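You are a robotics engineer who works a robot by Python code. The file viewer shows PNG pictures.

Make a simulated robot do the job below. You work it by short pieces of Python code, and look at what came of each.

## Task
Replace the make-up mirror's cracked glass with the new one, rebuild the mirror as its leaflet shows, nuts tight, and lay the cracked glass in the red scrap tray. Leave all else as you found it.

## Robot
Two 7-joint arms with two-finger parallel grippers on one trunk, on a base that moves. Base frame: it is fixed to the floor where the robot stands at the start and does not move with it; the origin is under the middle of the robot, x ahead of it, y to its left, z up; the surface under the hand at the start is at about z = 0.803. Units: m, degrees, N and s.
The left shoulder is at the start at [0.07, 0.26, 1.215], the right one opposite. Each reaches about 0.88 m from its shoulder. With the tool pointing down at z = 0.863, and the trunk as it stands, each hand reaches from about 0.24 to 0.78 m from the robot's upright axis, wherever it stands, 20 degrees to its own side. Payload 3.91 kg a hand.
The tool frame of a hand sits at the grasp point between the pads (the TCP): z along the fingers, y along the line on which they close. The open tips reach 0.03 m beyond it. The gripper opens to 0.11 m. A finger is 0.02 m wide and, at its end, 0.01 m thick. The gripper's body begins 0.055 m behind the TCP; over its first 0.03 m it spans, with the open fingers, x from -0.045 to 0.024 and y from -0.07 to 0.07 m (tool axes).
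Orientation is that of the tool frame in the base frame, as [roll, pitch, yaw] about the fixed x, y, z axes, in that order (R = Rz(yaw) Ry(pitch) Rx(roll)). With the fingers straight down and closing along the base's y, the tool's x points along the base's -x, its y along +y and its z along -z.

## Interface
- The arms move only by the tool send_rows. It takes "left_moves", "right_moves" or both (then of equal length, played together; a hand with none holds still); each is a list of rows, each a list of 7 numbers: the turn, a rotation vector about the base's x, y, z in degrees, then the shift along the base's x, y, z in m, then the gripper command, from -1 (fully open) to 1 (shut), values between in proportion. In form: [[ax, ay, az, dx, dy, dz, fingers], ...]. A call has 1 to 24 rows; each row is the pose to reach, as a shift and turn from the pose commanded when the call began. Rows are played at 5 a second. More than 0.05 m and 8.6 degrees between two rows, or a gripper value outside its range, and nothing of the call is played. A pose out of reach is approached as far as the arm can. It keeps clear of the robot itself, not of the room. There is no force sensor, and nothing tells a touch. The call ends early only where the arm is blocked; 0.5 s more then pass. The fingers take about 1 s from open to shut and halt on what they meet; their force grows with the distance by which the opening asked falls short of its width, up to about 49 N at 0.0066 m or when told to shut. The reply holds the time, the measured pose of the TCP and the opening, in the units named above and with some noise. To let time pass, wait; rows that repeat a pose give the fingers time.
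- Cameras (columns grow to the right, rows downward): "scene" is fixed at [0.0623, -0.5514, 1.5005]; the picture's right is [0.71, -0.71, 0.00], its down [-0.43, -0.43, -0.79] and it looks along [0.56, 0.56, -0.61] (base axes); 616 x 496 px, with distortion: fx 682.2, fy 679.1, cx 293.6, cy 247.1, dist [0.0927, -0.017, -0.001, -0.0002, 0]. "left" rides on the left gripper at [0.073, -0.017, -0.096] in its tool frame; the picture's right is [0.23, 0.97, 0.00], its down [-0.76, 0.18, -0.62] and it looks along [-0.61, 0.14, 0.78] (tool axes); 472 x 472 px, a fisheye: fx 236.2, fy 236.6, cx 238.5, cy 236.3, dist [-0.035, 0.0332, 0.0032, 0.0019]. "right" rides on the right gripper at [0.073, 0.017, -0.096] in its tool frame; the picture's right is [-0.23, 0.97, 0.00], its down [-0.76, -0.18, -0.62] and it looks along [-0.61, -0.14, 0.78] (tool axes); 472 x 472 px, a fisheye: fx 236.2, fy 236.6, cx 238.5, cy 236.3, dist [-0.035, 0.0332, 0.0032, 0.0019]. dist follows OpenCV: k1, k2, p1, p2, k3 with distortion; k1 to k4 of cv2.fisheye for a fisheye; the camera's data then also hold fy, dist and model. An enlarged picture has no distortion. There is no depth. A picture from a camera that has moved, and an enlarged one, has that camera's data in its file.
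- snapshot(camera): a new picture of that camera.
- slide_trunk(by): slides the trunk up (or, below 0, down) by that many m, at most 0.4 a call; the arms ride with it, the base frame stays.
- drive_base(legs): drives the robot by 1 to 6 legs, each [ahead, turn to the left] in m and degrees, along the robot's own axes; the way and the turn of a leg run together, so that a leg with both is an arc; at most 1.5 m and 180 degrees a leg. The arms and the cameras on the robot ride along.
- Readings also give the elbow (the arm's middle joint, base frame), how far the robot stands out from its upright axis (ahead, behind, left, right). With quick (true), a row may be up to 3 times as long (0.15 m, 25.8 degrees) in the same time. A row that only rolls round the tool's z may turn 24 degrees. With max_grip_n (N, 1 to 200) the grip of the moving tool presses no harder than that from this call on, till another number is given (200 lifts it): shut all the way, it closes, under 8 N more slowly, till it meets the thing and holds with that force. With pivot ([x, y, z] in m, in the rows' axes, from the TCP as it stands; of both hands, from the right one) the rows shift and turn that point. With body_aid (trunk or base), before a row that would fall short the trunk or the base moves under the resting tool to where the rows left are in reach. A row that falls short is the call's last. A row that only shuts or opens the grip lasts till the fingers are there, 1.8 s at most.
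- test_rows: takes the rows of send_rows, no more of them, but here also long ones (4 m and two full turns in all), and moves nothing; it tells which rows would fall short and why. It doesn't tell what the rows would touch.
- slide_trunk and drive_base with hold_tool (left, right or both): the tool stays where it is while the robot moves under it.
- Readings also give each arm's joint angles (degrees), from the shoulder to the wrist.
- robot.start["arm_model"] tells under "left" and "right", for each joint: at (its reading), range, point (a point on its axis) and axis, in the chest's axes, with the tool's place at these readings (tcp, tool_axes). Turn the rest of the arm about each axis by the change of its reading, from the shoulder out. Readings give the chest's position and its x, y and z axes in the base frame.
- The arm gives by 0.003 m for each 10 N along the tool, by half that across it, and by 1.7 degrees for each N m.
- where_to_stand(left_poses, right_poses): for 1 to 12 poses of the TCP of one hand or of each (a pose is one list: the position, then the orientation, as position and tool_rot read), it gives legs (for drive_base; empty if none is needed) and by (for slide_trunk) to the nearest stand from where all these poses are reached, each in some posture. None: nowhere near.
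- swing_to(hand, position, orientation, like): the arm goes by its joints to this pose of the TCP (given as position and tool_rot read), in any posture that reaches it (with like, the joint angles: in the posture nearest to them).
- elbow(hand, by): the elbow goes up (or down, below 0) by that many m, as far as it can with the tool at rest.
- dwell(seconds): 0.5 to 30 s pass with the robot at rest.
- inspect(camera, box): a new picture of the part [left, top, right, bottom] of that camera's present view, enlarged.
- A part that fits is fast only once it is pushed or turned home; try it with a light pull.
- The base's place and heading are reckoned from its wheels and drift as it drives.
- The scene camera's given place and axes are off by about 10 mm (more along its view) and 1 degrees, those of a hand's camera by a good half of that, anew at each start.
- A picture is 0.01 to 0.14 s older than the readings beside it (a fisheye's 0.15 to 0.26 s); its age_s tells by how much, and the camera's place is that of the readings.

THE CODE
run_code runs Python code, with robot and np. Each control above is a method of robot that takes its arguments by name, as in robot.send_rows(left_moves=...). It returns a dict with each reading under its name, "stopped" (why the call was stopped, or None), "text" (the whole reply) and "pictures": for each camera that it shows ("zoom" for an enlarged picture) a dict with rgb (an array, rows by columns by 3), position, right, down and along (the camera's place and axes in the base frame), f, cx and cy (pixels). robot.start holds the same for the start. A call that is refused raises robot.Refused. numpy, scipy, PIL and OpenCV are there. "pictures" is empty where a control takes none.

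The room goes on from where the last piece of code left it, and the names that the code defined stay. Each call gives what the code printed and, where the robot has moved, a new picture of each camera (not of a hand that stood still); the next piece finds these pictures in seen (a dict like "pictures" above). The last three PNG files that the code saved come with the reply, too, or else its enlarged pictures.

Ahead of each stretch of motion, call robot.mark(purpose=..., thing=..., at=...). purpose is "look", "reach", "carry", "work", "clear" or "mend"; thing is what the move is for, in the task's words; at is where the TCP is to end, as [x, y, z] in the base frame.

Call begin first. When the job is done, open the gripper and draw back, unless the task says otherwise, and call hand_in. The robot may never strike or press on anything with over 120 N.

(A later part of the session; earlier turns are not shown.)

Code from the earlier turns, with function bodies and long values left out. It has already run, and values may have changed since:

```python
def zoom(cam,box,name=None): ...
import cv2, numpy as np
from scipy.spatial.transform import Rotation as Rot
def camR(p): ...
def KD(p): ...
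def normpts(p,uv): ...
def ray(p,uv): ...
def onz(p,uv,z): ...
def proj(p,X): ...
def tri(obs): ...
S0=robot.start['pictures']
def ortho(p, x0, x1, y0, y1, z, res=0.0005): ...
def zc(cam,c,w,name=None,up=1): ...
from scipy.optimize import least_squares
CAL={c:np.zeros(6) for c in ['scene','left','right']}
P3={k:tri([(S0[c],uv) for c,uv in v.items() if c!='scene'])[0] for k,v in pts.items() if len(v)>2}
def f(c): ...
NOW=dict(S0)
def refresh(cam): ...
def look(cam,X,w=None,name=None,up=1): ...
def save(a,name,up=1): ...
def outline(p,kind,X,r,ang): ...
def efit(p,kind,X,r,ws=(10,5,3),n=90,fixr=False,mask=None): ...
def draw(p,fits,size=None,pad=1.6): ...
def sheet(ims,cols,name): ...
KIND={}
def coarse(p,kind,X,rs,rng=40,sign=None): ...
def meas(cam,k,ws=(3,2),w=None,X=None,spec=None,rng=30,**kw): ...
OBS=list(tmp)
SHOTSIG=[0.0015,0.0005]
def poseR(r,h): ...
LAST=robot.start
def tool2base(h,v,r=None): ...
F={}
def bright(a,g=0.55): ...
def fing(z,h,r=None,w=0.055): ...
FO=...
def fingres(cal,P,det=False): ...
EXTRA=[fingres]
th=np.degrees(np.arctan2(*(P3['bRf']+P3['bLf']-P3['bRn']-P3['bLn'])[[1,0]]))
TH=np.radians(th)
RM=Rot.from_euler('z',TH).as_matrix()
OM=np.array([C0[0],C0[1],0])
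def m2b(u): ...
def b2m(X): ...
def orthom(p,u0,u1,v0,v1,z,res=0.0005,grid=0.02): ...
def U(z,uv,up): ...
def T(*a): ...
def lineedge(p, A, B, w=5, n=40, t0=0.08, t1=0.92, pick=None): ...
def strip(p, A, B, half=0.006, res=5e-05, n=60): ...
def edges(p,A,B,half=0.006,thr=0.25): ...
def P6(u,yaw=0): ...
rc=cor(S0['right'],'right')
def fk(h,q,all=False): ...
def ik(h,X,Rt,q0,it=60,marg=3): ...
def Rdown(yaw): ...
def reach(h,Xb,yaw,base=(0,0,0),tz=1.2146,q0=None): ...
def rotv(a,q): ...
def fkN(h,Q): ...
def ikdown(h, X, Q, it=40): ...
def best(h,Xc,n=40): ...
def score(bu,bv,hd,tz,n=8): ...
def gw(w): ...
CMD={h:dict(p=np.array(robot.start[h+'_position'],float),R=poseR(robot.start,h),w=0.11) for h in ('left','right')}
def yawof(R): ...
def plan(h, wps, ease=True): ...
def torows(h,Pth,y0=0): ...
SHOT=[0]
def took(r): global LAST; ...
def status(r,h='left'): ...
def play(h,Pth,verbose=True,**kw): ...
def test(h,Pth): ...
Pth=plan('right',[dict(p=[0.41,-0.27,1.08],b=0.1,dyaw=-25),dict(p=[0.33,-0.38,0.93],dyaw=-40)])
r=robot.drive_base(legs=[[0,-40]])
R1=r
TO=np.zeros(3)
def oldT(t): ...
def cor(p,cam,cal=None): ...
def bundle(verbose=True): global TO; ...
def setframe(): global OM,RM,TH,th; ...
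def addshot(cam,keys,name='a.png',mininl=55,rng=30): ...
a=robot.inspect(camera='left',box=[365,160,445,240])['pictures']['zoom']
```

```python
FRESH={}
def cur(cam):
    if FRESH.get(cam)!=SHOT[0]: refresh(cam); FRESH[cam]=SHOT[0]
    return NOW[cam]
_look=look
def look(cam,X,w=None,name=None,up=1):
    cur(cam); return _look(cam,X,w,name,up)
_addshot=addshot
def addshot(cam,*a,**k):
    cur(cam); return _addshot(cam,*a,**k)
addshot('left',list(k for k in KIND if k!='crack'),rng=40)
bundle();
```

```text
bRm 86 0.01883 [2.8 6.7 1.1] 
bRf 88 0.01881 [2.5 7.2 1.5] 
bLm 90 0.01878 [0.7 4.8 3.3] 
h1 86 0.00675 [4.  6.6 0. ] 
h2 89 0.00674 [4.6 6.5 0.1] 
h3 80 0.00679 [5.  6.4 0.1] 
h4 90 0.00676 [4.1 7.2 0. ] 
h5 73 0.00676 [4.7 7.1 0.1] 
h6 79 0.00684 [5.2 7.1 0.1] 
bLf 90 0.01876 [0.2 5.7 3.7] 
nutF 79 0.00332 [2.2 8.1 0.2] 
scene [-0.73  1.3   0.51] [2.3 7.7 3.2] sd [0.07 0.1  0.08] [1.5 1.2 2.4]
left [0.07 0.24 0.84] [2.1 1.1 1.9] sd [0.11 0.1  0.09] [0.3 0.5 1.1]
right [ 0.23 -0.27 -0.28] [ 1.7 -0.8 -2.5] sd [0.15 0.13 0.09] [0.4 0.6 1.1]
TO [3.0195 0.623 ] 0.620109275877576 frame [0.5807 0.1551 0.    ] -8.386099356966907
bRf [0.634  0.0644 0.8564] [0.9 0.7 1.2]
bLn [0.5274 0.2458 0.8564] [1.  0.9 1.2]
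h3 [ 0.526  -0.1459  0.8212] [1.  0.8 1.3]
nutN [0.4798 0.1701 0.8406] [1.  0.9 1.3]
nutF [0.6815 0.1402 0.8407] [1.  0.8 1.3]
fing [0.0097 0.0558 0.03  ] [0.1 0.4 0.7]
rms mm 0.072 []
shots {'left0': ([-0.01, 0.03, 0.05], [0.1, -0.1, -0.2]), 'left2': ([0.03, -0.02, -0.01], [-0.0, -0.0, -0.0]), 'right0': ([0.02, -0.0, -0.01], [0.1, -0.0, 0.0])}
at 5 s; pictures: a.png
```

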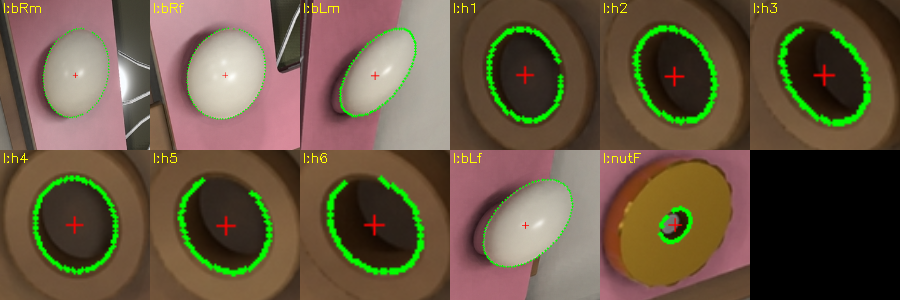

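```python
CH=np.array(R1['chest axes']).T; 
print(CH)
def chest(r): return np.array(r['chest position']),np.array(r['chest axes']).T
cp,cR=chest(R1)
q0=np.array(R1['left_joint angles']); x,Rt=fk('left',q0); print(cp+cR@x,R1['left_position'])
for tgt in ([0.066,-0.082,0.98],[0.0,0.082,0.98],[0.0,0.082,1.05],[-0.03,-0.05,1.05]):
  for dz in (0.075,):
    c=cp+[0,0,dz]
    for yaw in (180,):
        q,e,el=ik('left',cR.T@(m2b(tgt)-c),cR.T@Rdown(th+yaw),[90,55,-118,95,-56,-7,0])
        print(tgt,yaw,q.round(0),e)
        for t in np.linspace(0,1,9):
            x,Rt,P,A=fk('left',q0+(q-q0)*t,True); print('   ',b2m(c+cR@x).round(3),(cR@Rt[:,2]).round(2),b2m(c+cR@P[3]).round(2))
```

```text
[[ 0.7687  0.6396  0.0006]
 [-0.6396  0.7687  0.0004]
 [-0.0002 -0.0007  1.    ]]
[ 0.6324 -0.02    1.0842] [0.6335, -0.0204, 1.0839]
[0.066, -0.082, 0.98] 180 [ 104.   62. -120.  108.  -71.    1.  -15.] 1.089936313549165e-06
    [ 0.077 -0.166  1.159] [ 0. -0. -1.] [-0.06  0.02  1.52]
    [ 0.107 -0.03   1.191] [ 0.12 -0.03 -0.99] [-0.11  0.12  1.52]
    [0.094 0.074 1.171] [ 0.14 -0.08 -0.99] [-0.16  0.2   1.49]
    [0.066 0.119 1.109] [ 0.09 -0.16 -0.98] [-0.18  0.26  1.43]
    [0.042 0.105 1.036] [ 0.   -0.25 -0.97] [-0.18  0.28  1.35]
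    [0.028 0.05  0.979] [-0.09 -0.29 -0.95] [-0.15  0.26  1.29]
    [ 0.025 -0.016  0.951] [-0.16 -0.26 -0.95] [-0.1   0.23  1.26]
    [ 0.036 -0.065  0.951] [-0.14 -0.16 -0.98] [-0.05  0.18  1.27]
    [ 0.066 -0.082  0.98 ] [ 0.  0. -1.] [-0.02  0.12  1.32]
[0.0, 0.082, 0.98] 180 [ 84.  92. -94. 118. -81.  -5. -33.] 0.0001989175703679675
    [ 0.077 -0.166  1.159] [ 0. -0. -1.] [-0.06  0.02  1.52]
    [ 0.104 -0.051  1.197] [ 0.14  0.02 -0.99] [-0.11  0.09  1.53]
    [0.096 0.053 1.205] [ 0.2   0.04 -0.98] [-0.15  0.16  1.53]
    [0.07  0.128 1.181] [ 0.2   0.04 -0.98] [-0.19  0.22  1.49]
    [0.039 0.167 1.133] [ 0.15  0.01 -0.99] [-0.21  0.26  1.45]
    [0.014 0.171 1.078] [ 0.09 -0.02 -1.  ] [-0.21  0.29  1.39]
    [-0.001  0.149  1.029] [ 0.03 -0.05 -1.  ] [-0.2   0.29  1.34]
    [-0.006  0.115  0.995] [-0.   -0.04 -1.  ] [-0.18  0.28  1.3 ]
    [-0.     0.082  0.98 ] [ 0. -0. -1.] [-0.14  0.26  1.29]
[0.0, 0.082, 1.05] 180 [ 14. 100. -19. 122. -81.   6. -29.] 8.96373809729351e-05
    [ 0.077 -0.166  1.159] [ 0. -0. -1.] [-0.06  0.02  1.52]
    [ 0.088 -0.105  1.17 ] [ 0.06  0.01 -1.  ] [-0.08  0.07  1.52]
    [ 0.089 -0.048  1.173] [ 0.09  0.02 -1.  ] [-0.1   0.11  1.51]
    [0.081 0.    1.166] [ 0.1   0.03 -0.99] [-0.11  0.15  1.5 ]
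    [0.068 0.039 1.151] [ 0.1   0.03 -0.99] [-0.13  0.19  1.48]
    [0.051 0.066 1.13 ] [ 0.08  0.03 -1.  ] [-0.14  0.21  1.45]
    [0.033 0.082 1.105] [ 0.06  0.02 -1.  ] [-0.15  0.24  1.42]
    [0.016 0.087 1.077] [ 0.03  0.01 -1.  ] [-0.15  0.25  1.39]
    [-0.     0.082  1.05 ] [ 0.  0. -1.] [-0.15  0.26  1.35]
[-0.03, -0.05, 1.05] 180 [ 122.   72. -124.  135.  -81.    5.    2.] 7.184437028184556e-06
    [ 0.077 -0.166  1.159] [ 0. -0. -1.] [-0.06  0.02  1.52]
    [ 0.09  -0.03   1.198] [ 0.11 -0.   -0.99] [-0.12  0.12  1.53]
    [0.06  0.067 1.185] [ 0.12 -0.05 -0.99] [-0.17  0.2   1.5 ]
    [0.02  0.104 1.132] [ 0.05 -0.14 -0.99] [-0.2   0.26  1.44]
    [-0.013  0.083  1.073] [-0.04 -0.24 -0.97] [-0.2   0.29  1.37]
    [-0.034  0.03   1.032] [-0.13 -0.29 -0.95] [-0.18  0.28  1.31]
    [-0.046 -0.023  1.017] [-0.18 -0.26 -0.95] [-0.13  0.25  1.29]
    [-0.046 -0.053  1.023] [-0.15 -0.15 -0.98] [-0.09  0.22  1.3 ]
    [-0.03 -0.05  1.05] [-0. -0. -1.] [-0.06  0.18  1.35]
at 5 s; pictures: none, as the robot has not moved
```

```python
c=cp+[0,0,0.085]; tgt=m2b([0.066,0.082,0.95])
mg,Q,el=best('left',cR.T@(tgt-c),30); print(mg,Q.round(0))
q,e,el=ik('left',cR.T@(tgt-c),cR.T@Rdown(th+225),np.r_[Q[0,:6],20]); print(q.round(0),e)
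ok=True
for t in np.linspace(0,1,9):
    x,Rt,P,A=fk('left',q0+(q-q0)*t,True); X=b2m(c+cR@x); print('   ',X.round(3),(cR@Rt[:,2]).round(2),b2m(c+cR@P[3]).round(2))
    if X[0]+0.1>0.1435+0.595*(X[2]+0.05-0.803) and X[2]<1.1: ok=False
print(ok)
if ok and abs(q[2]+100)<45:
    robot.mark(purpose='reach',thing='bulb',at=[float(a) for a in tgt])
    r=robot.slide_trunk(by=0.085); took(r)
    eul=Rot.from_matrix(Rdown(th+225)).as_euler('xyz',degrees=True)
    r=robot.swing_to(hand='left',position=[float(a) for a in tgt],orientation=[float(a) for a in eul],like=[float(a) for a in q]); took(r)
    CMD['left'].update(p=tgt.copy(),R=Rdown(th+225)); status(r); print(r['text'])
```

```text
[21.924] [[ 96.  17. 115. 101.  62.   1.   0.]]
[ 99.  18. 119. 102.  58.   2.  48.] 6.047363326188601e-07
    [ 0.077 -0.166  1.169] [ 0. -0. -1.] [-0.06  0.02  1.53]
    [ 0.099 -0.233  1.366] [ 0.16 -0.67 -0.72] [-0.11  0.14  1.52]
    [ 0.037 -0.181  1.613] [ 0.16 -0.99 -0.03] [-0.15  0.22  1.46]
    [-0.113  0.009  1.778] [-0.07 -0.75  0.66] [-0.16  0.27  1.37]
    [-0.279  0.268  1.747] [-0.43 -0.11  0.9 ] [-0.14  0.26  1.28]
    [-0.358  0.469  1.519] [-0.66  0.53  0.54] [-0.09  0.2   1.21]
    [-0.289  0.508  1.212] [-0.6   0.78 -0.17] [-0.03  0.11  1.2 ]
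    [-0.111  0.357  0.988] [-0.29  0.55 -0.78] [ 0.02 -0.    1.25]
    [0.066 0.082 0.95 ] [ 0.  0. -1.] [ 0.02 -0.11  1.34]
True
at 5 s; pictures: none, as the robot has not moved
```

```python
q,e,el=ik('left',cR.T@(tgt-c),cR.T@Rdown(th+225),[75,78,-108,100,-60,-3,20]); print(q.round(0),e)
ok=True
for t in np.linspace(0,1,9):
    x,Rt,P,A=fk('left',q0+(q-q0)*t,True); X=b2m(c+cR@x); print('   ',X.round(3),(cR@Rt[:,2]).round(2),b2m(c+cR@P[3]).round(2))
    if (X[0]+0.1>0.1435+0.595*(X[2]+0.05-0.803) and X[2]<1.1) or X[2]<0.925: ok=False
print(ok)
if ok and abs(q[2]+100)<45:
    robot.mark(purpose='reach',thing='bulb',at=[float(a) for a in tgt])
    r=robot.slide_trunk(by=0.085); took(r)
    eul=Rot.from_matrix(Rdown(th+225)).as_euler('xyz',degrees=True)
    r=robot.swing_to(hand='left',position=[float(a) for a in tgt],orientation=[float(a) for a in eul],like=[float(a) for a in q]); took(r)
    CMD['left'].update(p=tgt.copy(),R=Rdown(th+225)); status(r); print(r['text'])
```

```text
[  86.   84. -104.  100.  -73.   -3.    2.] 1.419083742474153e-06
    [ 0.077 -0.166  1.169] [ 0. -0. -1.] [-0.06  0.02  1.53]
    [ 0.116 -0.043  1.208] [ 0.15 -0.   -0.99] [-0.11  0.1   1.54]
    [0.115 0.069 1.211] [ 0.21 -0.   -0.98] [-0.15  0.17  1.53]
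    [0.094 0.149 1.176] [ 0.21 -0.02 -0.98] [-0.18  0.23  1.49]
    [0.068 0.187 1.116] [ 0.16 -0.06 -0.98] [-0.2   0.27  1.43]
    [0.05  0.185 1.049] [ 0.1  -0.09 -0.99] [-0.19  0.28  1.37]
    [0.043 0.155 0.993] [ 0.03 -0.11 -0.99] [-0.17  0.28  1.32]
    [0.048 0.115 0.959] [-0.01 -0.08 -1.  ] [-0.14  0.26  1.29]
    [0.066 0.082 0.95 ] [ 0.  0. -1.] [-0.1   0.23  1.29]
True
t 11.6 stop None m [0.065  0.0819 0.9503] err mm [-1.   0.1  0.3] [0.  0.1 0.2] w 0.1102 q [70.8, 83.3, -87.9, 98.7, -73.7, -4.6, 1.2] tz 1.3072
time_s: 11.6
left_position: [0.6569, 0.2267, 0.9503]
left_tool_rot: [-179.9, 0.1, 36.8]
left_gripper_width: 0.1102
left_joint angles: [70.8, 83.3, -87.9, 98.7, -73.7, -4.6, 1.2]
left_elbow: [0.5128, 0.3935, 1.2851]
right_position: [0.0104, -0.5038, 1.0144]
right_tool_rot: [-179.9, 0.1, 100.4]
right_gripper_width: 0.1099
right_joint angles: [113.0, 62.6, -130.2, 140.6, -69.6, -8.1, -157.2]
right_elbow: [-0.1773, -0.6143, 1.3666]
trunk travel left (down, up): [-0.81, 0.13]
robot x, y, heading: [0.0031, 0.0004, -39.4]
stands out: [0.432, 0.284, 0.696, 0.659]
chest position: [0.0004, 0.0006, 1.3072]
chest axes: [[0.7692, -0.639, -0.0004], [0.639, 0.7692, 0.0], [0.0003, -0.0002, 1.0]]
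at 12 s; pictures: scene, right, left
```

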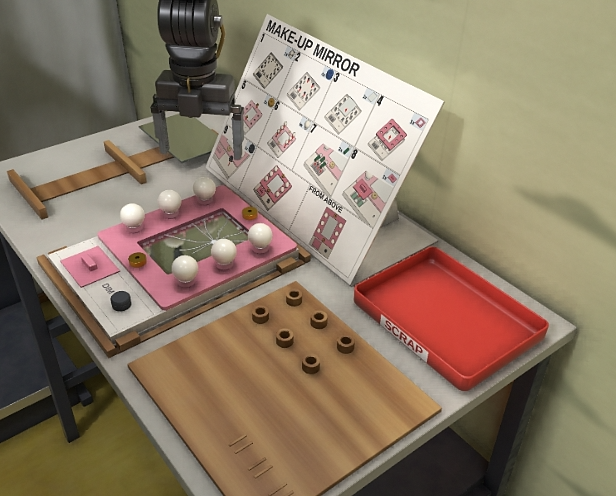

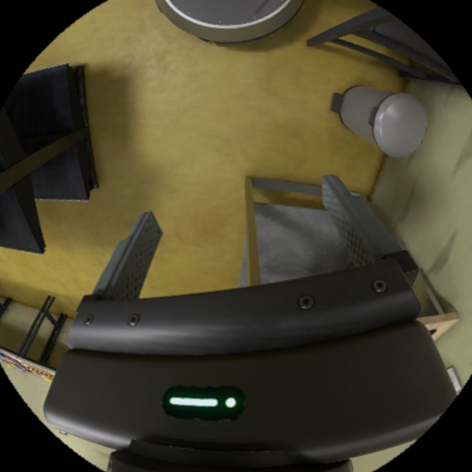

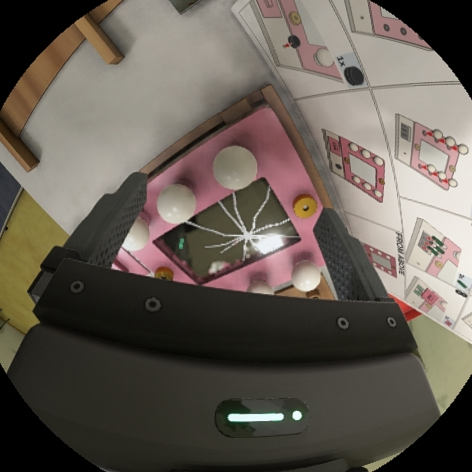

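```python
addshot('left',['bLf','bLm','bLn','bRf','nutF','nutN'],rng=30)
bundle();
def fing2(z,r=None,w=None,pose=None):
    im=bright(z['rgb'],0.7).copy(); q=cor(z,z['cam']); r=r or LAST
    w=(r['left_gripper_width'] if w is None else w)/2+0.0008
    for s in (1,-1):
        for x in (-.0097,.0097):
            u=proj(q,tool2base('left',[x,s*w,0.03],r)); cv2.circle(im,tuple(int(round(a)) for a in u),2,(255,0,0),-1)
    return im
za=look('scene',tool2base('left',[0,0.056,0.02]),50); zb=look('scene',tool2base('left',[0,-0.056,0.02]),50)
sheet([fing2(za),fing2(zb)],2,'b.png')
```

```text
bLf 90 0.01864 [-0.3 -1.8  0.6] 
bLm 87 0.01866 [ 0.5 -2.2  0.2] 
bLn 60 0.01876 [ 0.7 -2.4 -0.2] 
bRf 79 0.01871 [ 0.2 -0.  -0. ] 
nutF 88 0.00333 [-0.5 -1.  -0. ] 
nutN 66 0.00328 [ 1.9 -1.5  0.3] 
scene [-0.73  1.29  0.5 ] [2.2 7.5 3.1] sd [0.06 0.09 0.08] [1.4 1.1 2. ]
left [0.   0.27 0.84] [1.9 1.  0.9] sd [0.08 0.09 0.08] [0.3 0.5 1. ]
right [ 0.21 -0.3  -0.3 ] [ 1.8 -0.8 -3.1] sd [0.15 0.13 0.09] [0.4 0.6 1. ]
TO [ 3.0565 -0.7912] 0.6575311364341904 frame [0.5802 0.1539 0.    ] -8.333590253595329
bRf [0.6336 0.0634 0.8568] [0.5 0.5 1. ]
bLn [0.5268 0.2445 0.8568] [0.6 0.6 1. ]
h3 [ 0.5258 -0.1471  0.8217] [0.8 0.8 1.1]
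nutN [0.4793 0.1687 0.8411] [0.6 0.7 1. ]
nutF [0.681  0.1391 0.8411] [0.5 0.5 1. ]
fing [0.0097 0.0561 0.03  ] [0.1 0.3 0.7]
rms mm 0.073 []
shots {'left0': ([0.04, 0.04, 0.05], [-0.0, -0.2, 0.0]), 'left2': ([0.0, -0.06, -0.07], [-0.7, -0.1, 0.5]), 'left4': ([-0.03, -0.05, 0.04], [-0.4, 0.2, -1.5]), 'right0': ([0.02, -0.0, -0.02], [0.2, -0.2, 0.2])}
at 12 s; pictures: a.png, b.png
```

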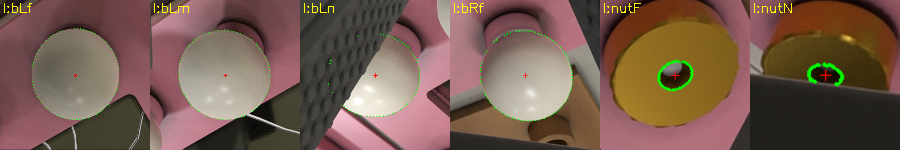

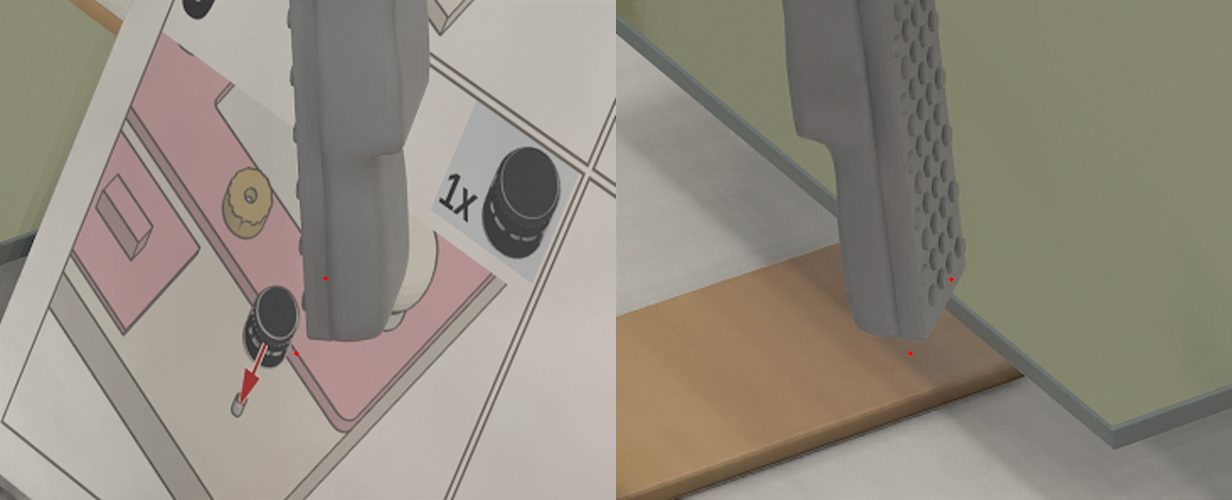

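```python
FS=[]  # scene sightings of left finger corners: shot, zoom, sign, uv, reading
def addfs(z,s,uv,r=None):
    r=r or LAST; n=np.r_[normpts(z,uv)[0],1]; c=cur('left')
    FS.append(dict(shot='left'+str(SHOT[0]),R=camR(z),o=np.array(z['position']),n=n/np.linalg.norm(n),s=s,t=np.array(r['left_position']),Rt=poseR(r,'left'),w=r['left_gripper_width'],cR=camR(c),co=np.array(c['position'])))
addfs(za,(-1,1),(308,338)); addfs(zb,(-1,-1),(311,339)); addfs(zb,(1,-1),(349,270))
SHC={}
def fsres(cal,P):
    g=P['fing']; r=[]; A,b=oldT(cal['T']); c=cal['scene']; dR=Rot.from_rotvec(c[:3]).as_matrix()
    for f in FS:
        X=f['t']+f['Rt']@np.array([f['s'][0]*g[0],f['s'][1]*(g[1]-0.0551+f['w']/2),g[2]])
        sh=SHC[f['shot']]; v=f['cR'].T@(X-f['co']); X=f['co']+f['cR']@(Rot.from_rotvec(sh[:3]).apply(v)+sh[3:])
        v=dR.T@(f['R'].T@((X-b)@A-f['o'])-c[3:]); r.append((v-f['n']*(v@f['n']))/0.0003)
    return np.concatenate(r)
def bundle(verbose=True):
    global TO
    ks=sorted({o['k'] for o in OBS})+['fing']; shots=sorted({o['shot'] for o in OBS if o['cam']!='scene'}); cams=['scene','left','right']
    def un(x):
        cal={c:x[6*i:6*i+6] for i,c in enumerate(cams)}; cal['T']=x[18:21]; n=21
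        sh={s:x[n+6*i:n+6*i+6] for i,s in enumerate(shots)}; n+=6*len(shots)
        P={k:x[n+3*i:n+3*i+3] for i,k in enumerate(ks)}
        return cal,sh,P
    for o in OBS:
        if 'n' not in o:
            n=np.r_[normpts(o['p'],o['uv'])[0],1]; o['n']=n/np.linalg.norm(n); o['R']=camR(o['p']); o['o']=np.array(o['p']['position'])
    N=np.array([o['n'] for o in OBS]);RR=np.array([o['R'] for o in OBS]);OO=np.array([o['o'] for o in OBS]);SG=np.array([o.get('sig',0.0001) for o in OBS])
    OLD=np.array([bool(o.get('old')) or o['cam']=='scene' for o in OBS])
    def res(x,det=False):
        cal,sh,P=un(x); SHC.update(sh)
        C=np.array([cal[o['cam']]+sh.get(o['shot'],0) for o in OBS]); X=np.array([P[o['k']] for o in OBS])
        A,b=oldT(cal['T']); X[OLD]=(X[OLD]-b)@A
        v=Rot.from_rotvec(C[:,:3]).inv().apply(np.einsum('nji,nj->ni',RR,X-OO)-C[:,3:])
        e=v-N*np.sum(v*N,1,keepdims=True)
        if det: return e
        r=[(e/SG[:,None]).ravel(),cal['T']/[0.005,0.005,0.02]]
        for c in cams:
            s=1 if c=='scene' else .55
            r+= [cal[c][:3]/(0.012*s),cal[c][3:]/(0.008*s)]
        for s in shots: r+=[sh[s][:3]/SHOTSIG[0],sh[s][3:]/SHOTSIG[1]]
        for g in ['b','h','nut']:
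            zs=np.array([P[k][2] for k in ks if k.startswith(g) and len(k)<=4])
            if len(zs): r.append((zs-zs.mean())/0.0001)
        for k in ks: r.append((P[k]-P3[k])/0.1)
        for fn in EXTRA: r.append(np.atleast_1d(fn(cal,P)))
        return np.concatenate(r)
    x0=np.concatenate([CAL[c] for c in cams]+[TO]+[SHC.get(s,np.zeros(6)) for s in shots]+[P3[k] for k in ks])
    o=least_squares(res,x0,x_scale=1e-3,loss='soft_l1',f_scale=3)
    e=np.linalg.norm(res(o.x,True),axis=1)*1e3
    cal,sh,P=un(o.x); TO=cal.pop('T').copy(); CAL.update(cal); P3.update(P)
    cov=np.linalg.inv(o.jac.T@o.jac); sd=un(np.sqrt(np.diag(cov)))
    setframe()
    if verbose:
        for c in cams: print(c,np.degrees(cal[c][:3]).round(2),(cal[c][3:]*1e3).round(1),'sd',np.degrees(sd[0][c][:3]).round(2),(sd[0][c][3:]*1e3).round(1))
        print('TO',TO[:2]*1e3,np.degrees(TO[2]),'frame',OM,th)
        for k in ['bRf','h3','nutN','fing']: print(k,P[k],(sd[2][k]*1e3).round(1))
        print('rms mm',np.sqrt(np.mean(np.square(e))).round(3),[(ob['shot'],ob['k'],float(round(a,2))) for a,ob in zip(e,OBS) if a>0.3])
        print('shots',{s:(np.degrees(sh[s][:3]).round(2).tolist(),(sh[s][3:]*1e3).round(1).tolist()) for s in shots})
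SHOTSIG=[0.002,0.001]; EXTRA=[fingres,fsres]
bundle(); print(fsres(dict(CAL,T=TO),P3).round(1)); print(fingres(CAL,P3).round(1))
def truepose(sh=None,r=None):
    r=r or LAST; c=cur('left'); sh=SHC['left'+str(SHOT[0])] if sh is None else sh
    R=camR(c);o=np.array(c['position']); dR=R@Rot.from_rotvec(sh[:3]).as_matrix()@R.T
    X=o+dR@(np.array(r['left_position'])-o)+R@sh[3:]; Rt=dR@poseR(r,'left')
    return X,Rt
def report(sh=None):
    X,Rt=truepose(sh); c=CMD['left']
    print('true m',b2m(X),'true-cmd mm (mirror axes)',((X-c['p'])@RM*1e3).round(1),'true-read',((X-LAST['left_position'])@RM*1e3).round(1),'rot',(np.degrees(Rot.from_matrix(Rt@c['R'].T).as_rotvec())@RM).round(2))
    return X,Rt
report();
```

```text
scene [-0.71  1.29  0.45] [2.5 7.7 3.4] sd [0.05 0.1  0.08] [1.6 1.1 2.6]
left [0.03 0.25 0.76] [1.3 1.1 0.9] sd [0.08 0.1  0.09] [0.3 0.5 0.7]
right [ 0.17 -0.25 -0.3 ] [ 1.7 -0.9 -2.4] sd [0.15 0.14 0.11] [0.4 0.6 0.9]
TO [ 1.8931 -1.343 ] 0.7240498052651908 frame [0.5792 0.1539 0.    ] -8.227559640198098
bRf [0.6327 0.0635 0.8567] [0.8 0.8 1. ]
h3 [ 0.5254 -0.147   0.8215] [1.1 1.  1. ]
nutN [0.4783 0.1686 0.841 ] [0.9 0.9 1. ]
fing [0.0096 0.0557 0.0299] [0.1 0.2 0.7]
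rms mm 0.08 []
shots {'left0': ([-0.0, 0.11, 0.1], [0.3, -0.4, -0.1]), 'left2': ([0.06, 0.03, -0.07], [-0.3, -0.5, 0.5]), 'left4': ([-0.06, -0.11, 0.02], [-0.1, 0.4, -1.2]), 'right0': ([0.02, -0.02, -0.04], [0.2, -0.1, -0.1])}
[-4.   1.1 -0.2 -4.6 -0.1 -0.9 -3.4 -1.8 -0.9]
[-0.4  0.1 -0.1 -0.  -0.1 -0.  -0.3 -0.2 -0.1  0.2 -0.   0.1 -0.2  0.2  0.1  0.2  0.1 -0.1  3.8  0.6  1.8  3.9 -1.4  1.4  1.1  0.3 -0.4  1.5 -0.3
 -0.5  0.3  0.4 -0.1]
true m [0.0664 0.0835 0.9516] true-cmd mm (mirror axes) [-1.2  0.3  1.6] true-read [-0.1  0.4  1.3] rot [-0.01  0.24  0.1 ]
at 12 s; pictures: none, as the robot has not moved
```

```python
def zbox(cam,box):
    z=robot.inspect(camera=cam,box=box)['pictures']['zoom']; z['cam']=cam; return z
Xt,Rt=truepose()
fa=look('left',tool2base('left',[0,-0.058,0.015]),70); fb=look('left',tool2base('left',[0,0.058,0.015]),70)
for z in (fa,F['l-'],fb,F['l+']): print(z['f'],z['cx'],z['cy'])
sheet([fing2(fa),fing2(fb)],2,'a.png')
sheet([fing2(za),fing2(zb)],2,'b.png')
print(NOW['left']['position'],tool2base('left',[0.073,-0.017,-0.096]))
for p,r in ((NOW['left'],LAST),(S0['left'],robot.start)):
    print(poseR(r,'left').T@(p['position']-r['left_position']),poseR(r,'left').T@camR(p))
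```

```text
1178.7 835.5 439.5
1210.0 811.4 448.3
1341.8 -292.4 231.4
1321.2 -311.0 238.0
[0.7069 0.284  1.044 ] [0.7054 0.284  1.0462]
[ 0.0742 -0.0161 -0.0938] [[ 0.2303 -0.7606 -0.6071]
 [ 0.9731  0.1809  0.1424]
 [ 0.0015 -0.6235  0.7818]]
[ 0.072  -0.0177 -0.0947] [[ 0.2264 -0.7621 -0.6065]
 [ 0.974   0.1796  0.1379]
 [ 0.0038 -0.622   0.783 ]]
at 12 s; pictures: a.png, b.png
```

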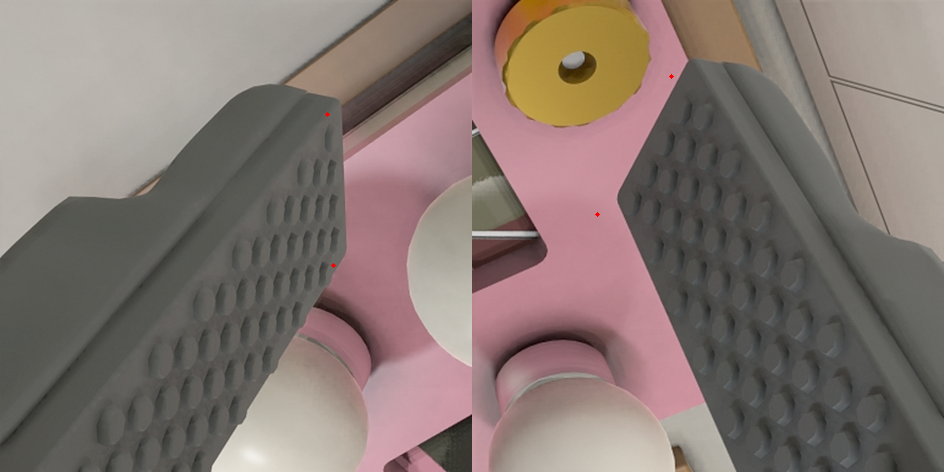

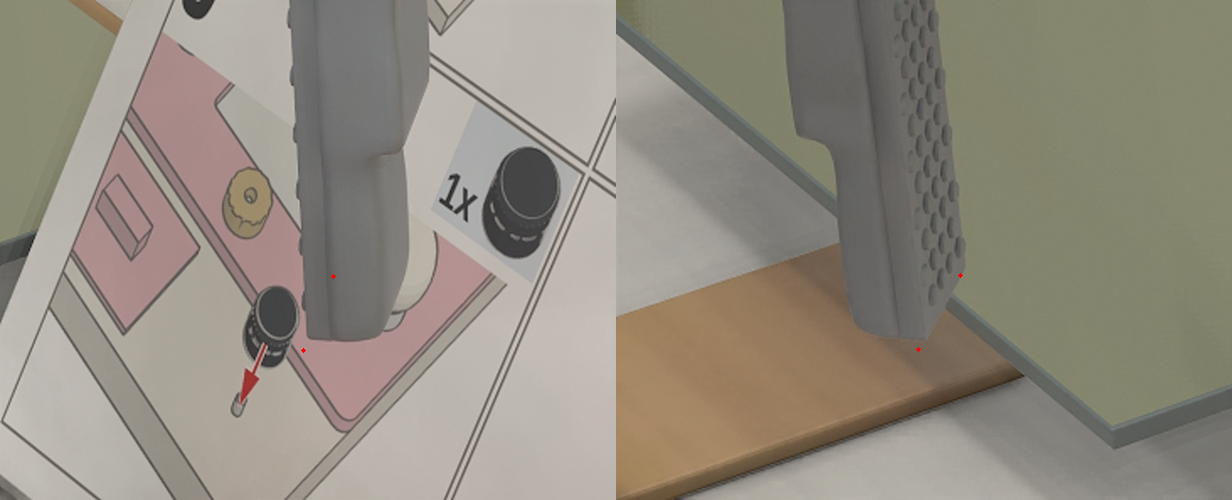

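```python
def mount(h):
    s=1 if h=='left' else -1
    rt=np.array([0.2287*s,0.9735,0]);al=np.array([-0.607,0.1426*s,0.782]);rt/=np.linalg.norm(rt);al-=rt*(al@rt);al/=np.linalg.norm(al)
    return np.array([0.073,-0.017*s,-0.096]),np.c_[rt,np.cross(al,rt),al]
def fixpose(p,h,r):
    t,M=mount(h); R=poseR(r,h); p['position']=np.array(r[h+'_position'])+R@t; p['right'],p['down'],p['along']=(R@M).T; return p
RD={'left0':robot.start,'right0':robot.start,'left2':R1,'left4':LAST}
for o in OBS:
    if o['cam']!='scene': fixpose(o['p'],o['cam'],RD[o['shot']]); o.pop('n',None)
def refresh(cam):
    p=robot.snapshot(camera=cam)['pictures'][cam]
    NOW[cam]=p if cam=='scene' else fixpose(p,cam,LAST); return NOW[cam]
def look(cam,X,w=None,name=None,up=1):
    cur(cam); z=_look(cam,X,w,name,up)
    return z if cam=='scene' else fixpose(z,cam,LAST)
FRESH.clear(); FOp=[]
for key,h,s,uv in FO:
    z=F[key]
    if z['cam']!='scene': fixpose(z,h,robot.start)
    else: continue
    n=np.r_[normpts(z,uv)[0],1]
    FOp.append((z['cam'],camR(z),np.array(z['position']),n/np.linalg.norm(n),np.array(robot.start[h+'_position']),poseR(robot.start,h),np.array(s)))
FS.clear(); addfs(za,(-1,1),(308,338)); addfs(zb,(-1,-1),(311,339)); addfs(zb,(1,-1),(349,270))
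# start sighting of right fingers is in the old frame
_t,_M=mount('right'); _R=poseR(robot.start,'right')
for key,h,s,uv in FO[:2]:
    z=F[key]; n=np.r_[normpts(z,uv)[0],1]
    FS.append(dict(shot='right0',R=camR(z),o=np.array(z['position']),n=n/np.linalg.norm(n),s=s,t=np.array(robot.start['right_position']),Rt=_R,w=0.1099,cR=_R@_M,co=np.array(robot.start['right_position'])+_R@_t,old=True))
def fsres(cal,P):
    g=P['fing']; r=[]; A,b=oldT(cal['T']); c=cal['scene']; dR=Rot.from_rotvec(c[:3]).as_matrix()
    for f in FS:
        X=f['t']+f['Rt']@np.array([f['s'][0]*g[0],f['s'][1]*(g[1]-0.0551+f['w']/2),g[2]])
        sh=SHC[f['shot']]; v=f['cR'].T@(X-f['co']); X=f['co']+f['cR']@(Rot.from_rotvec(sh[:3]).apply(v)+sh[3:])
        if not f.get('old'): X=(X-b)@A
        v=dR.T@(f['R'].T@(X-f['o'])-c[3:]); r.append((v-f['n']*(v@f['n']))/0.0003)
    return np.concatenate(r)
EXTRA=[fingres,fsres]; SHOTSIG=[0.002,0.0008]
bundle(); print(fsres(dict(CAL,T=TO),P3).round(1)); print(fingres(CAL,P3).round(1)); report();
```

```text
scene [-0.72  1.24  0.5 ] [2.9 7.7 3.8] sd [0.05 0.09 0.07] [1.8 1.2 2.3]
left [0.12 0.13 0.82] [0.8 0.9 2.3] sd [0.08 0.09 0.09] [0.3 0.5 0.7]
right [ 0.18 -0.08 -0.26] [ 1.9 -0.1 -2.6] sd [0.13 0.13 0.1 ] [0.4 0.6 0.7]
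TO [0.1155 0.0135] 0.5654178340056493 frame [0.5773 0.1539 0.    ] -8.410865292203413
bRf [0.6306 0.0633 0.8567] [0.7 0.6 0.9]
h3 [ 0.5227 -0.1469  0.8215] [0.9 0.9 1. ]
nutN [0.4766 0.1688 0.841 ] [0.7 0.7 0.9]
fing [0.0096 0.056  0.03  ] [0.1 0.2 0.7]
rms mm 0.064 []
shots {'left0': ([0.03, -0.03, 0.02], [-0.1, -0.5, 0.1]), 'left2': ([0.07, -0.02, 0.05], [-0.5, 0.3, -0.3]), 'left4': ([-0.08, 0.06, -0.0], [-0.2, -0.1, -0.6]), 'right0': ([0.02, 0.01, -0.03], [0.3, 0.0, 0.5])}
[ 1.5 -0.2  0.1 -0.8  0.5 -0.1  0.1 -1.4 -0.2 -0.7  0.4 -0.1  0.4 -0.2  0. ]
[-0.4 -0.1 -0.2  0.   0.1  0.  -0.1  0.2  0.1  0.4  0.1 -0.1  0.6  1.   0.6  0.7 -0.9  0.2 -1.   0.2  0.4 -0.7 -0.3  0.2  0.3  0.8 -0.1]
true m [0.0682 0.084  0.9508] true-cmd mm (mirror axes) [-0.9  0.2  0.8] true-read [0.1 0.3 0.5] rot [-0.09  0.15  0.22]
at 12 s; pictures: none, as the robot has not moved
```

```python
ZB=0.014
def mk(purpose,thing,at): robot.mark(purpose=purpose,thing=thing,at=[float(a) for a in at])
def up(X,dz): return np.array(X)+[0,0,dz]
g=up(P3['bLf'],ZB)+RM@[0.0007,0,-0.0005]
mk('reach','bulb',g)
play('left',plan('left',[dict(p=up(g,0.04),w=0.056,v=0.025),dict(p=g,v=0.02)]))
print(LAST['text'])
def pnp(keys,name=None,rng=25,mininl=45,extra=None):
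    # true pose of the left hand from its camera
    cur('left'); obs=[];ims=[]
    for k in keys:
        c=proj(cor(NOW['left'],'left'),P3[k])
        if not(15<c[0]<457 and 15<c[1]<457): continue
        d=np.linalg.norm(P3[k]-NOW['left']['position']); w=max(79,236*KIND[k][1]*3.0/d)
        ob,im=meas('left',k,w=w,rng=rng)
        if ob is None: continue
        good=ob['inl']>=mininl and abs(ob['r']/KIND[k][1]-1)<0.05 and np.linalg.norm(ob['X']-P3[k])<0.004
        if good: obs.append(ob); ims.append(im)
    if name and ims: sheet(ims,6,name)
    def res(s):
        r=[s[:3]/0.002,s[3:]/0.0008]
        for o in obs:
            q=cor(o['p'],'left',CAL['left']+s); d=ray(q,o['uv'])[0]; v=P3[o['k']]-q['position']; r.append((v-d*(v@d))/0.0001)
        return np.concatenate(r)
    o=least_squares(res,np.zeros(6),x_scale=1e-3,loss='soft_l1',f_scale=3)
    print('pnp',[b['k'] for b in obs],'res',np.abs(o.fun[6:]).max().round(1) if obs else None)
    SHC['left'+str(SHOT[0])]=o.x
    return report(o.x)
X,Rt=pnp(['bLf','bLm','bLn','nutF','bRf','bRm'],'a.png'); print('bulb in tool mm',(Rt.T@(P3['bLf']-X)*1e3).round(1))
z=look('scene',P3['bLf'],70); save(fing2(z),'b.png',1.5)
```

```text
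t 13.5 stop None m [0.0669 0.0841 0.8698] err mm [ 0.6  2.3 -0.4] [ 0.1  0.2 -0.1] w 0.0563 q [60.9, 78.5, -91.7, 92.0, -60.1, -6.4, -2.0] tz 1.3072
time_s: 13.5
left_position: [0.6558, 0.2273, 0.8698]
left_tool_rot: [-179.8, 0.1, 36.5]
left_gripper_width: 0.0563
left_joint angles: [60.9, 78.5, -91.7, 92.0, -60.1, -6.4, -2.0]
left_elbow: [0.5245, 0.3797, 1.2562]
right_position: [0.0102, -0.5038, 1.0149]
right_tool_rot: [-179.9, 0.1, 100.4]
right_gripper_width: 0.1099
right_joint angles: [113.1, 62.6, -130.1, 140.6, -69.6, -8.1, -157.2]
right_elbow: [-0.1773, -0.6143, 1.3666]
left joints allow a turn about the tool's z of: [170.0, -170.0]
trunk travel left (down, up): [-0.818, 0.122]
robot x, y, heading: [0.0031, 0.0004, -39.4]
stands out: [0.42, 0.284, 0.693, 0.659]
chest position: [0.0002, 0.0008, 1.3072]
chest axes: [[0.7692, -0.639, -0.0001], [0.639, 0.7692, -0.0001], [0.0001, 0.0, 1.0]]
pnp ['bLf', 'nutF'] res 0.4
true m [0.0654 0.0828 0.8699] true-cmd mm (mirror axes) [-1.2  1.  -0.3] true-read [-1.5 -1.4  0.1] rot [ 0.04  0.28 -0.19]
bulb in tool mm [-0.3  1.1 13.2]
at 13 s; pictures: scene, left, a.png, b.png
```

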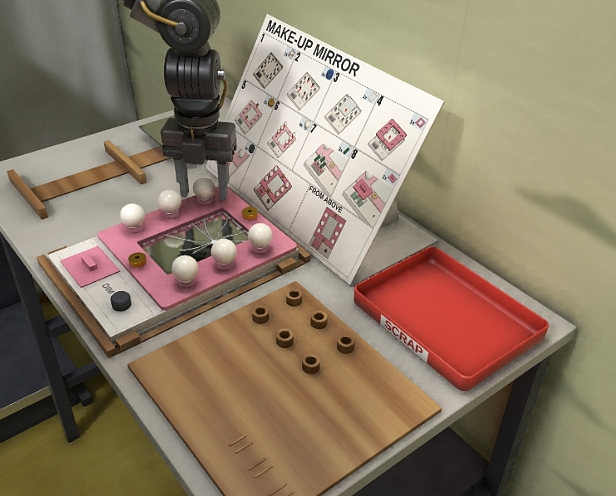

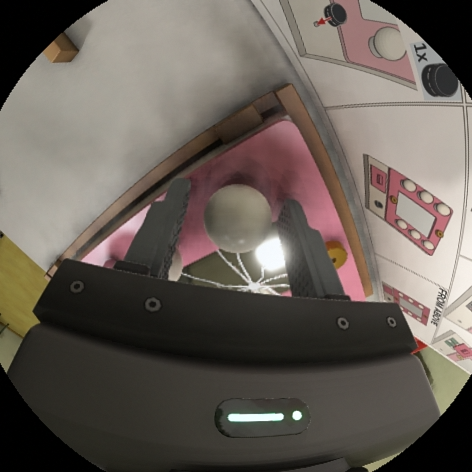

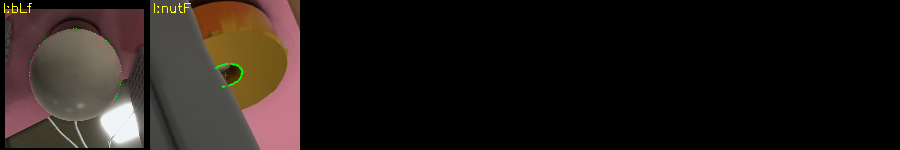

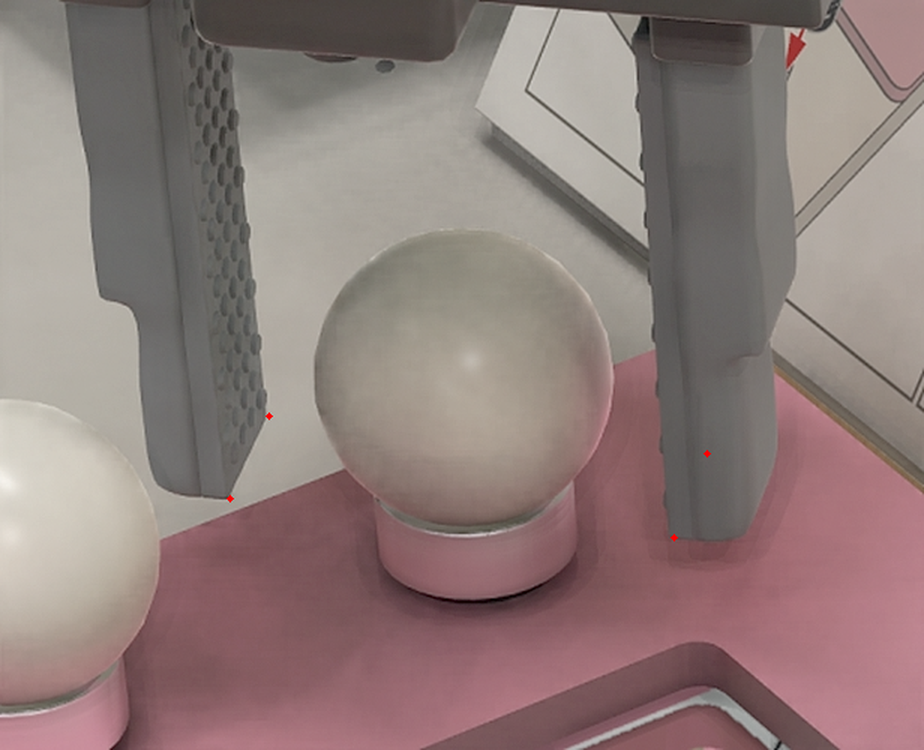

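```python
FRESH.clear()
def intool(k,spec=None,X=None,name=None,rng=25,w=None):
    # sphere centre in the tool frame, by direction and apparent size
    spec=spec or KIND[k]; X=P3[k] if X is None else X; cur('left')
    d=np.linalg.norm(X-NOW['left']['position'])
    ob,im=meas('left',k,X=X,spec=spec,w=w or max(79,236*spec[1]*3.0/d),rng=rng,ws=(4,2))
    if name: save(im,name,3)
    q=cor(ob['p'],'left'); Xs=q['position']+(ob['X']-q['position'])*spec[1]/ob['r']
    R=poseR(LAST,'left'); t=np.array(LAST['left_position'])
    return R.T@(ob['X']-t),R.T@(Xs-t),ob
a,b,ob=intool('bLf',name='a.png'); print(a*1e3,b*1e3,ob['inl'],ob['r'],ob['p']['age_s'])
X,Rt=pnp(['bLf','bLm','bLn','nutF','bRf','bRm']); print('bulb in tool mm',(Rt.T@(P3['bLf']-X)*1e3).round(1))
z=look('scene',P3['bLf'],70); save(fing2(z),'b.png',1.5); print(z['age_s'])
z=look('left',P3['bLf'],170); save(fing2(z),'c.png',2)
```

```text
[-0.8756  1.1949 14.0059] [ 0.2735  0.9245 12.2695] 86 0.019104998412036896 0.181
pnp ['bLf', 'nutF'] res 0.4
true m [0.0654 0.0828 0.8699] true-cmd mm (mirror axes) [-1.2  1.  -0.3] true-read [-1.5 -1.3  0.1] rot [ 0.04  0.28 -0.19]
bulb in tool mm [-0.3  1.1 13.2]
0.051
at 13 s; pictures: a.png, b.png, c.png
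```

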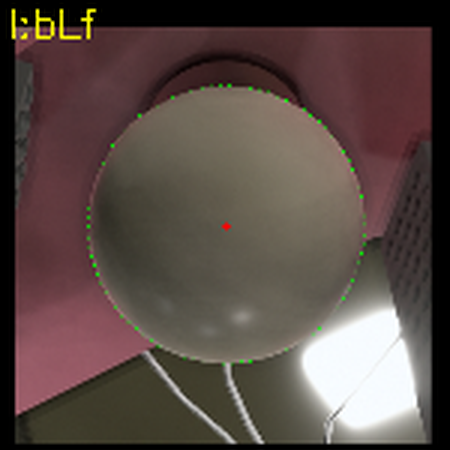

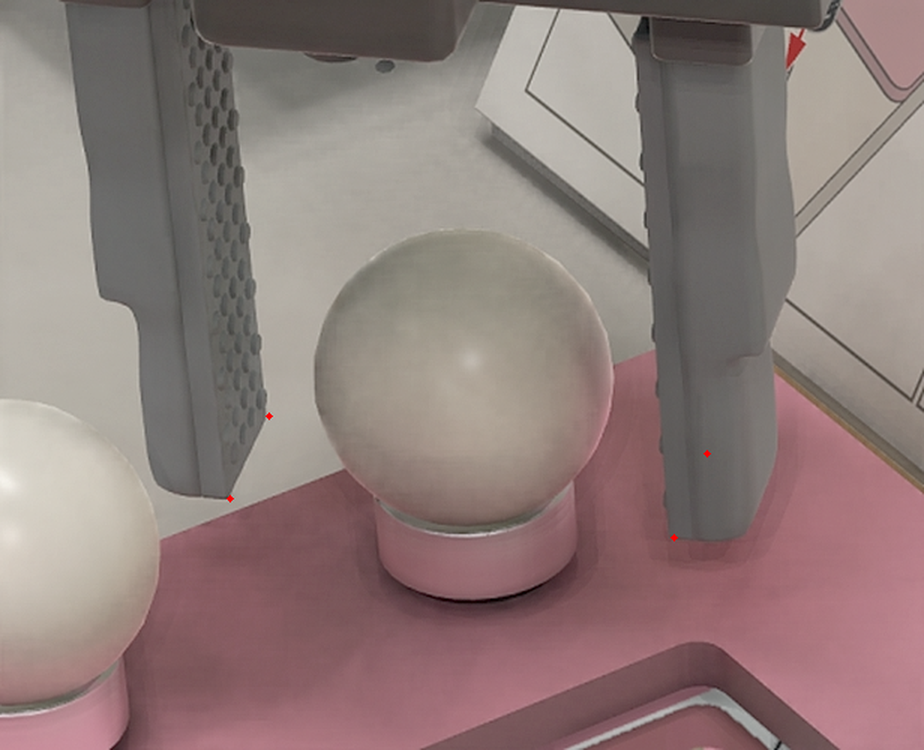

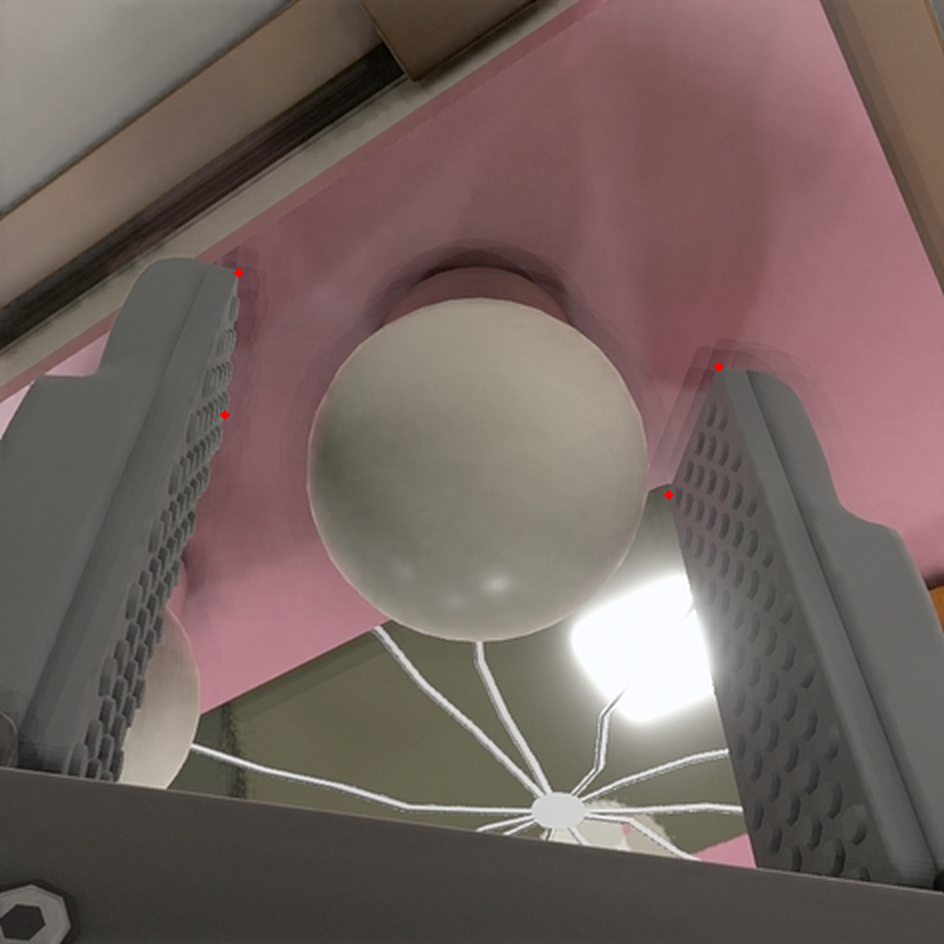

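```python
ob0,_=meas('scene','bLf'); obn0,_=meas('scene','nutF'); obm0,_=meas('scene','bLm')
g=CMD['left']['p']+CMD['left']['R']@[0,0.0008,0]
mk('work','bulb',up(g,0.004))
play('left',np.array([[*g,0,0.046],[*g,0,0.0]]),max_grip_n=14)
a,b,ob=intool('bLf'); print(a*1e3,b*1e3,ob['inl'])
play('left',plan('left',[dict(p=up(g,0.004),v=0.002)],ease=False))
a,b,ob=intool('bLf'); print(a*1e3,b*1e3,ob['inl'])
def rise(k,ref):
    ob,_=meas('scene',k); q=cor(ob['p'],'scene'); d=ray(q,ob['uv'])[0]; o=q['position']; X0=ref['X']
    t=((X0-o)[:2]@d[:2])/(d[:2]@d[:2]); return ((o+t*d-X0)*1e3).round(2)
print(rise('bLf',ob0),rise('nutF',obn0),rise('bLm',obm0))
z=look('scene',P3['bLf'],70); save(fing2(z),'b.png',1.5)
```

```text
t 15.5 stop None m [0.0673 0.0811 0.8703] err mm [ 0.1 -0.1  0.1] [ 0.   0.3 -0.1] w 0.0351 q [61.0, 78.4, -91.6, 91.8, -60.2, -6.3, -2.1] tz 1.3072
[-0.2423 -0.2329 13.5877] [-0.1478 -0.2535 13.4441] 79
t 16.1 stop None m [0.0674 0.0814 0.8704] err mm [ 0.2  0.1 -3.8] [ 0.   0.3 -0.1] w 0.0351 q [61.0, 78.6, -91.5, 92.1, -60.4, -6.4, -1.9] tz 1.3084
[-0.3533 -0.2109 13.757 ] [-0.1296 -0.2595 13.4172] 73
[-0.06  0.04 -0.26] [-0.17  0.15  0.25] [-0.19  0.13  0.2 ]
at 16 s; pictures: scene, left, b.png
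```

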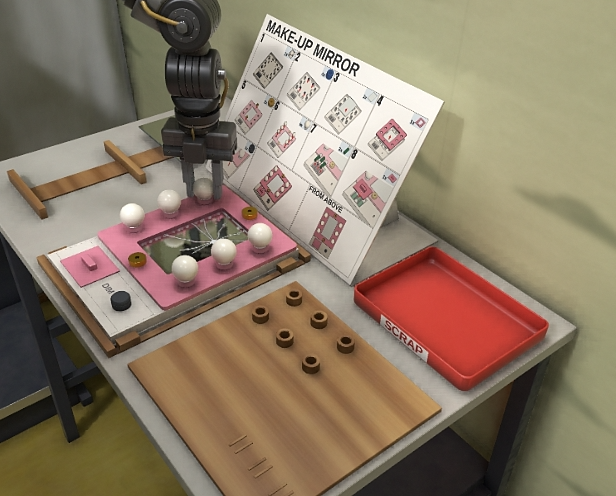

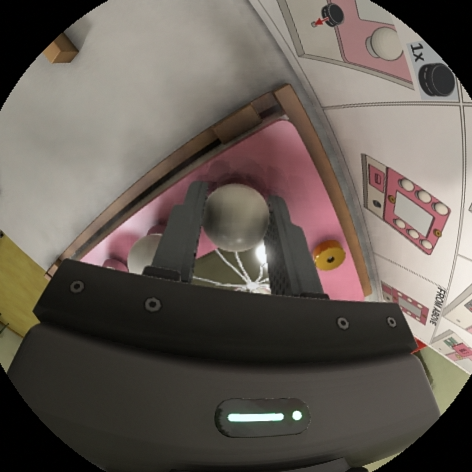

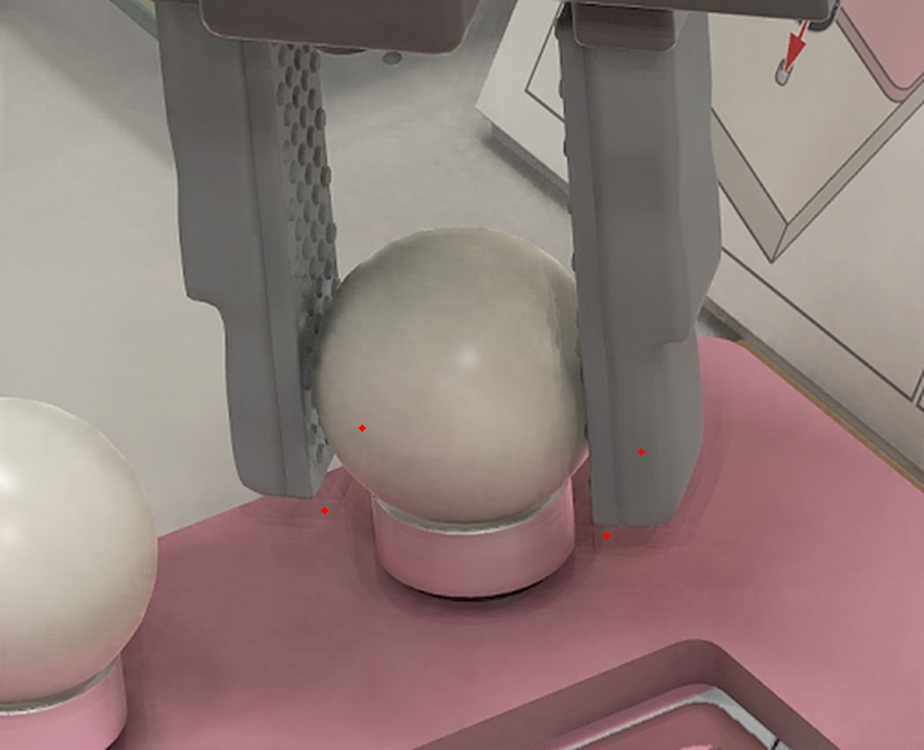

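```python
mk('work','bulb',up(g,0.002))
play('left',np.array([[*up(g,0.002),8,0],[*up(g,0.002),28,0],[*up(g,0.002),48,0],[*up(g,0.002),60,0]]))
a,b,ob=intool('bLf'); print(a*1e3,b*1e3,ob['inl'])
print(rise('bLf',ob0),rise('nutF',obn0),rise('bLm',obm0))
z=look('scene',P3['bLf'],70); save(fing2(z),'b.png',1.5)
```

```text
t 17.5 stop None m [0.0661 0.0825 0.872 ] err mm [-0.9  1.4 -0.2] [-0.   0.3 -0. ] w 0.0359 q [56.2, 78.7, -85.3, 91.9, -61.8, -7.0, 57.3] tz 1.3082
[-0.5639 -0.1661 15.3023] [-0.3346 -0.216  14.9501] 72
[ 0.07 -0.05  0.25] [-0.01  0.01  0.18] [-0.08  0.05 -0.11]
at 18 s; pictures: scene, left, b.png
```

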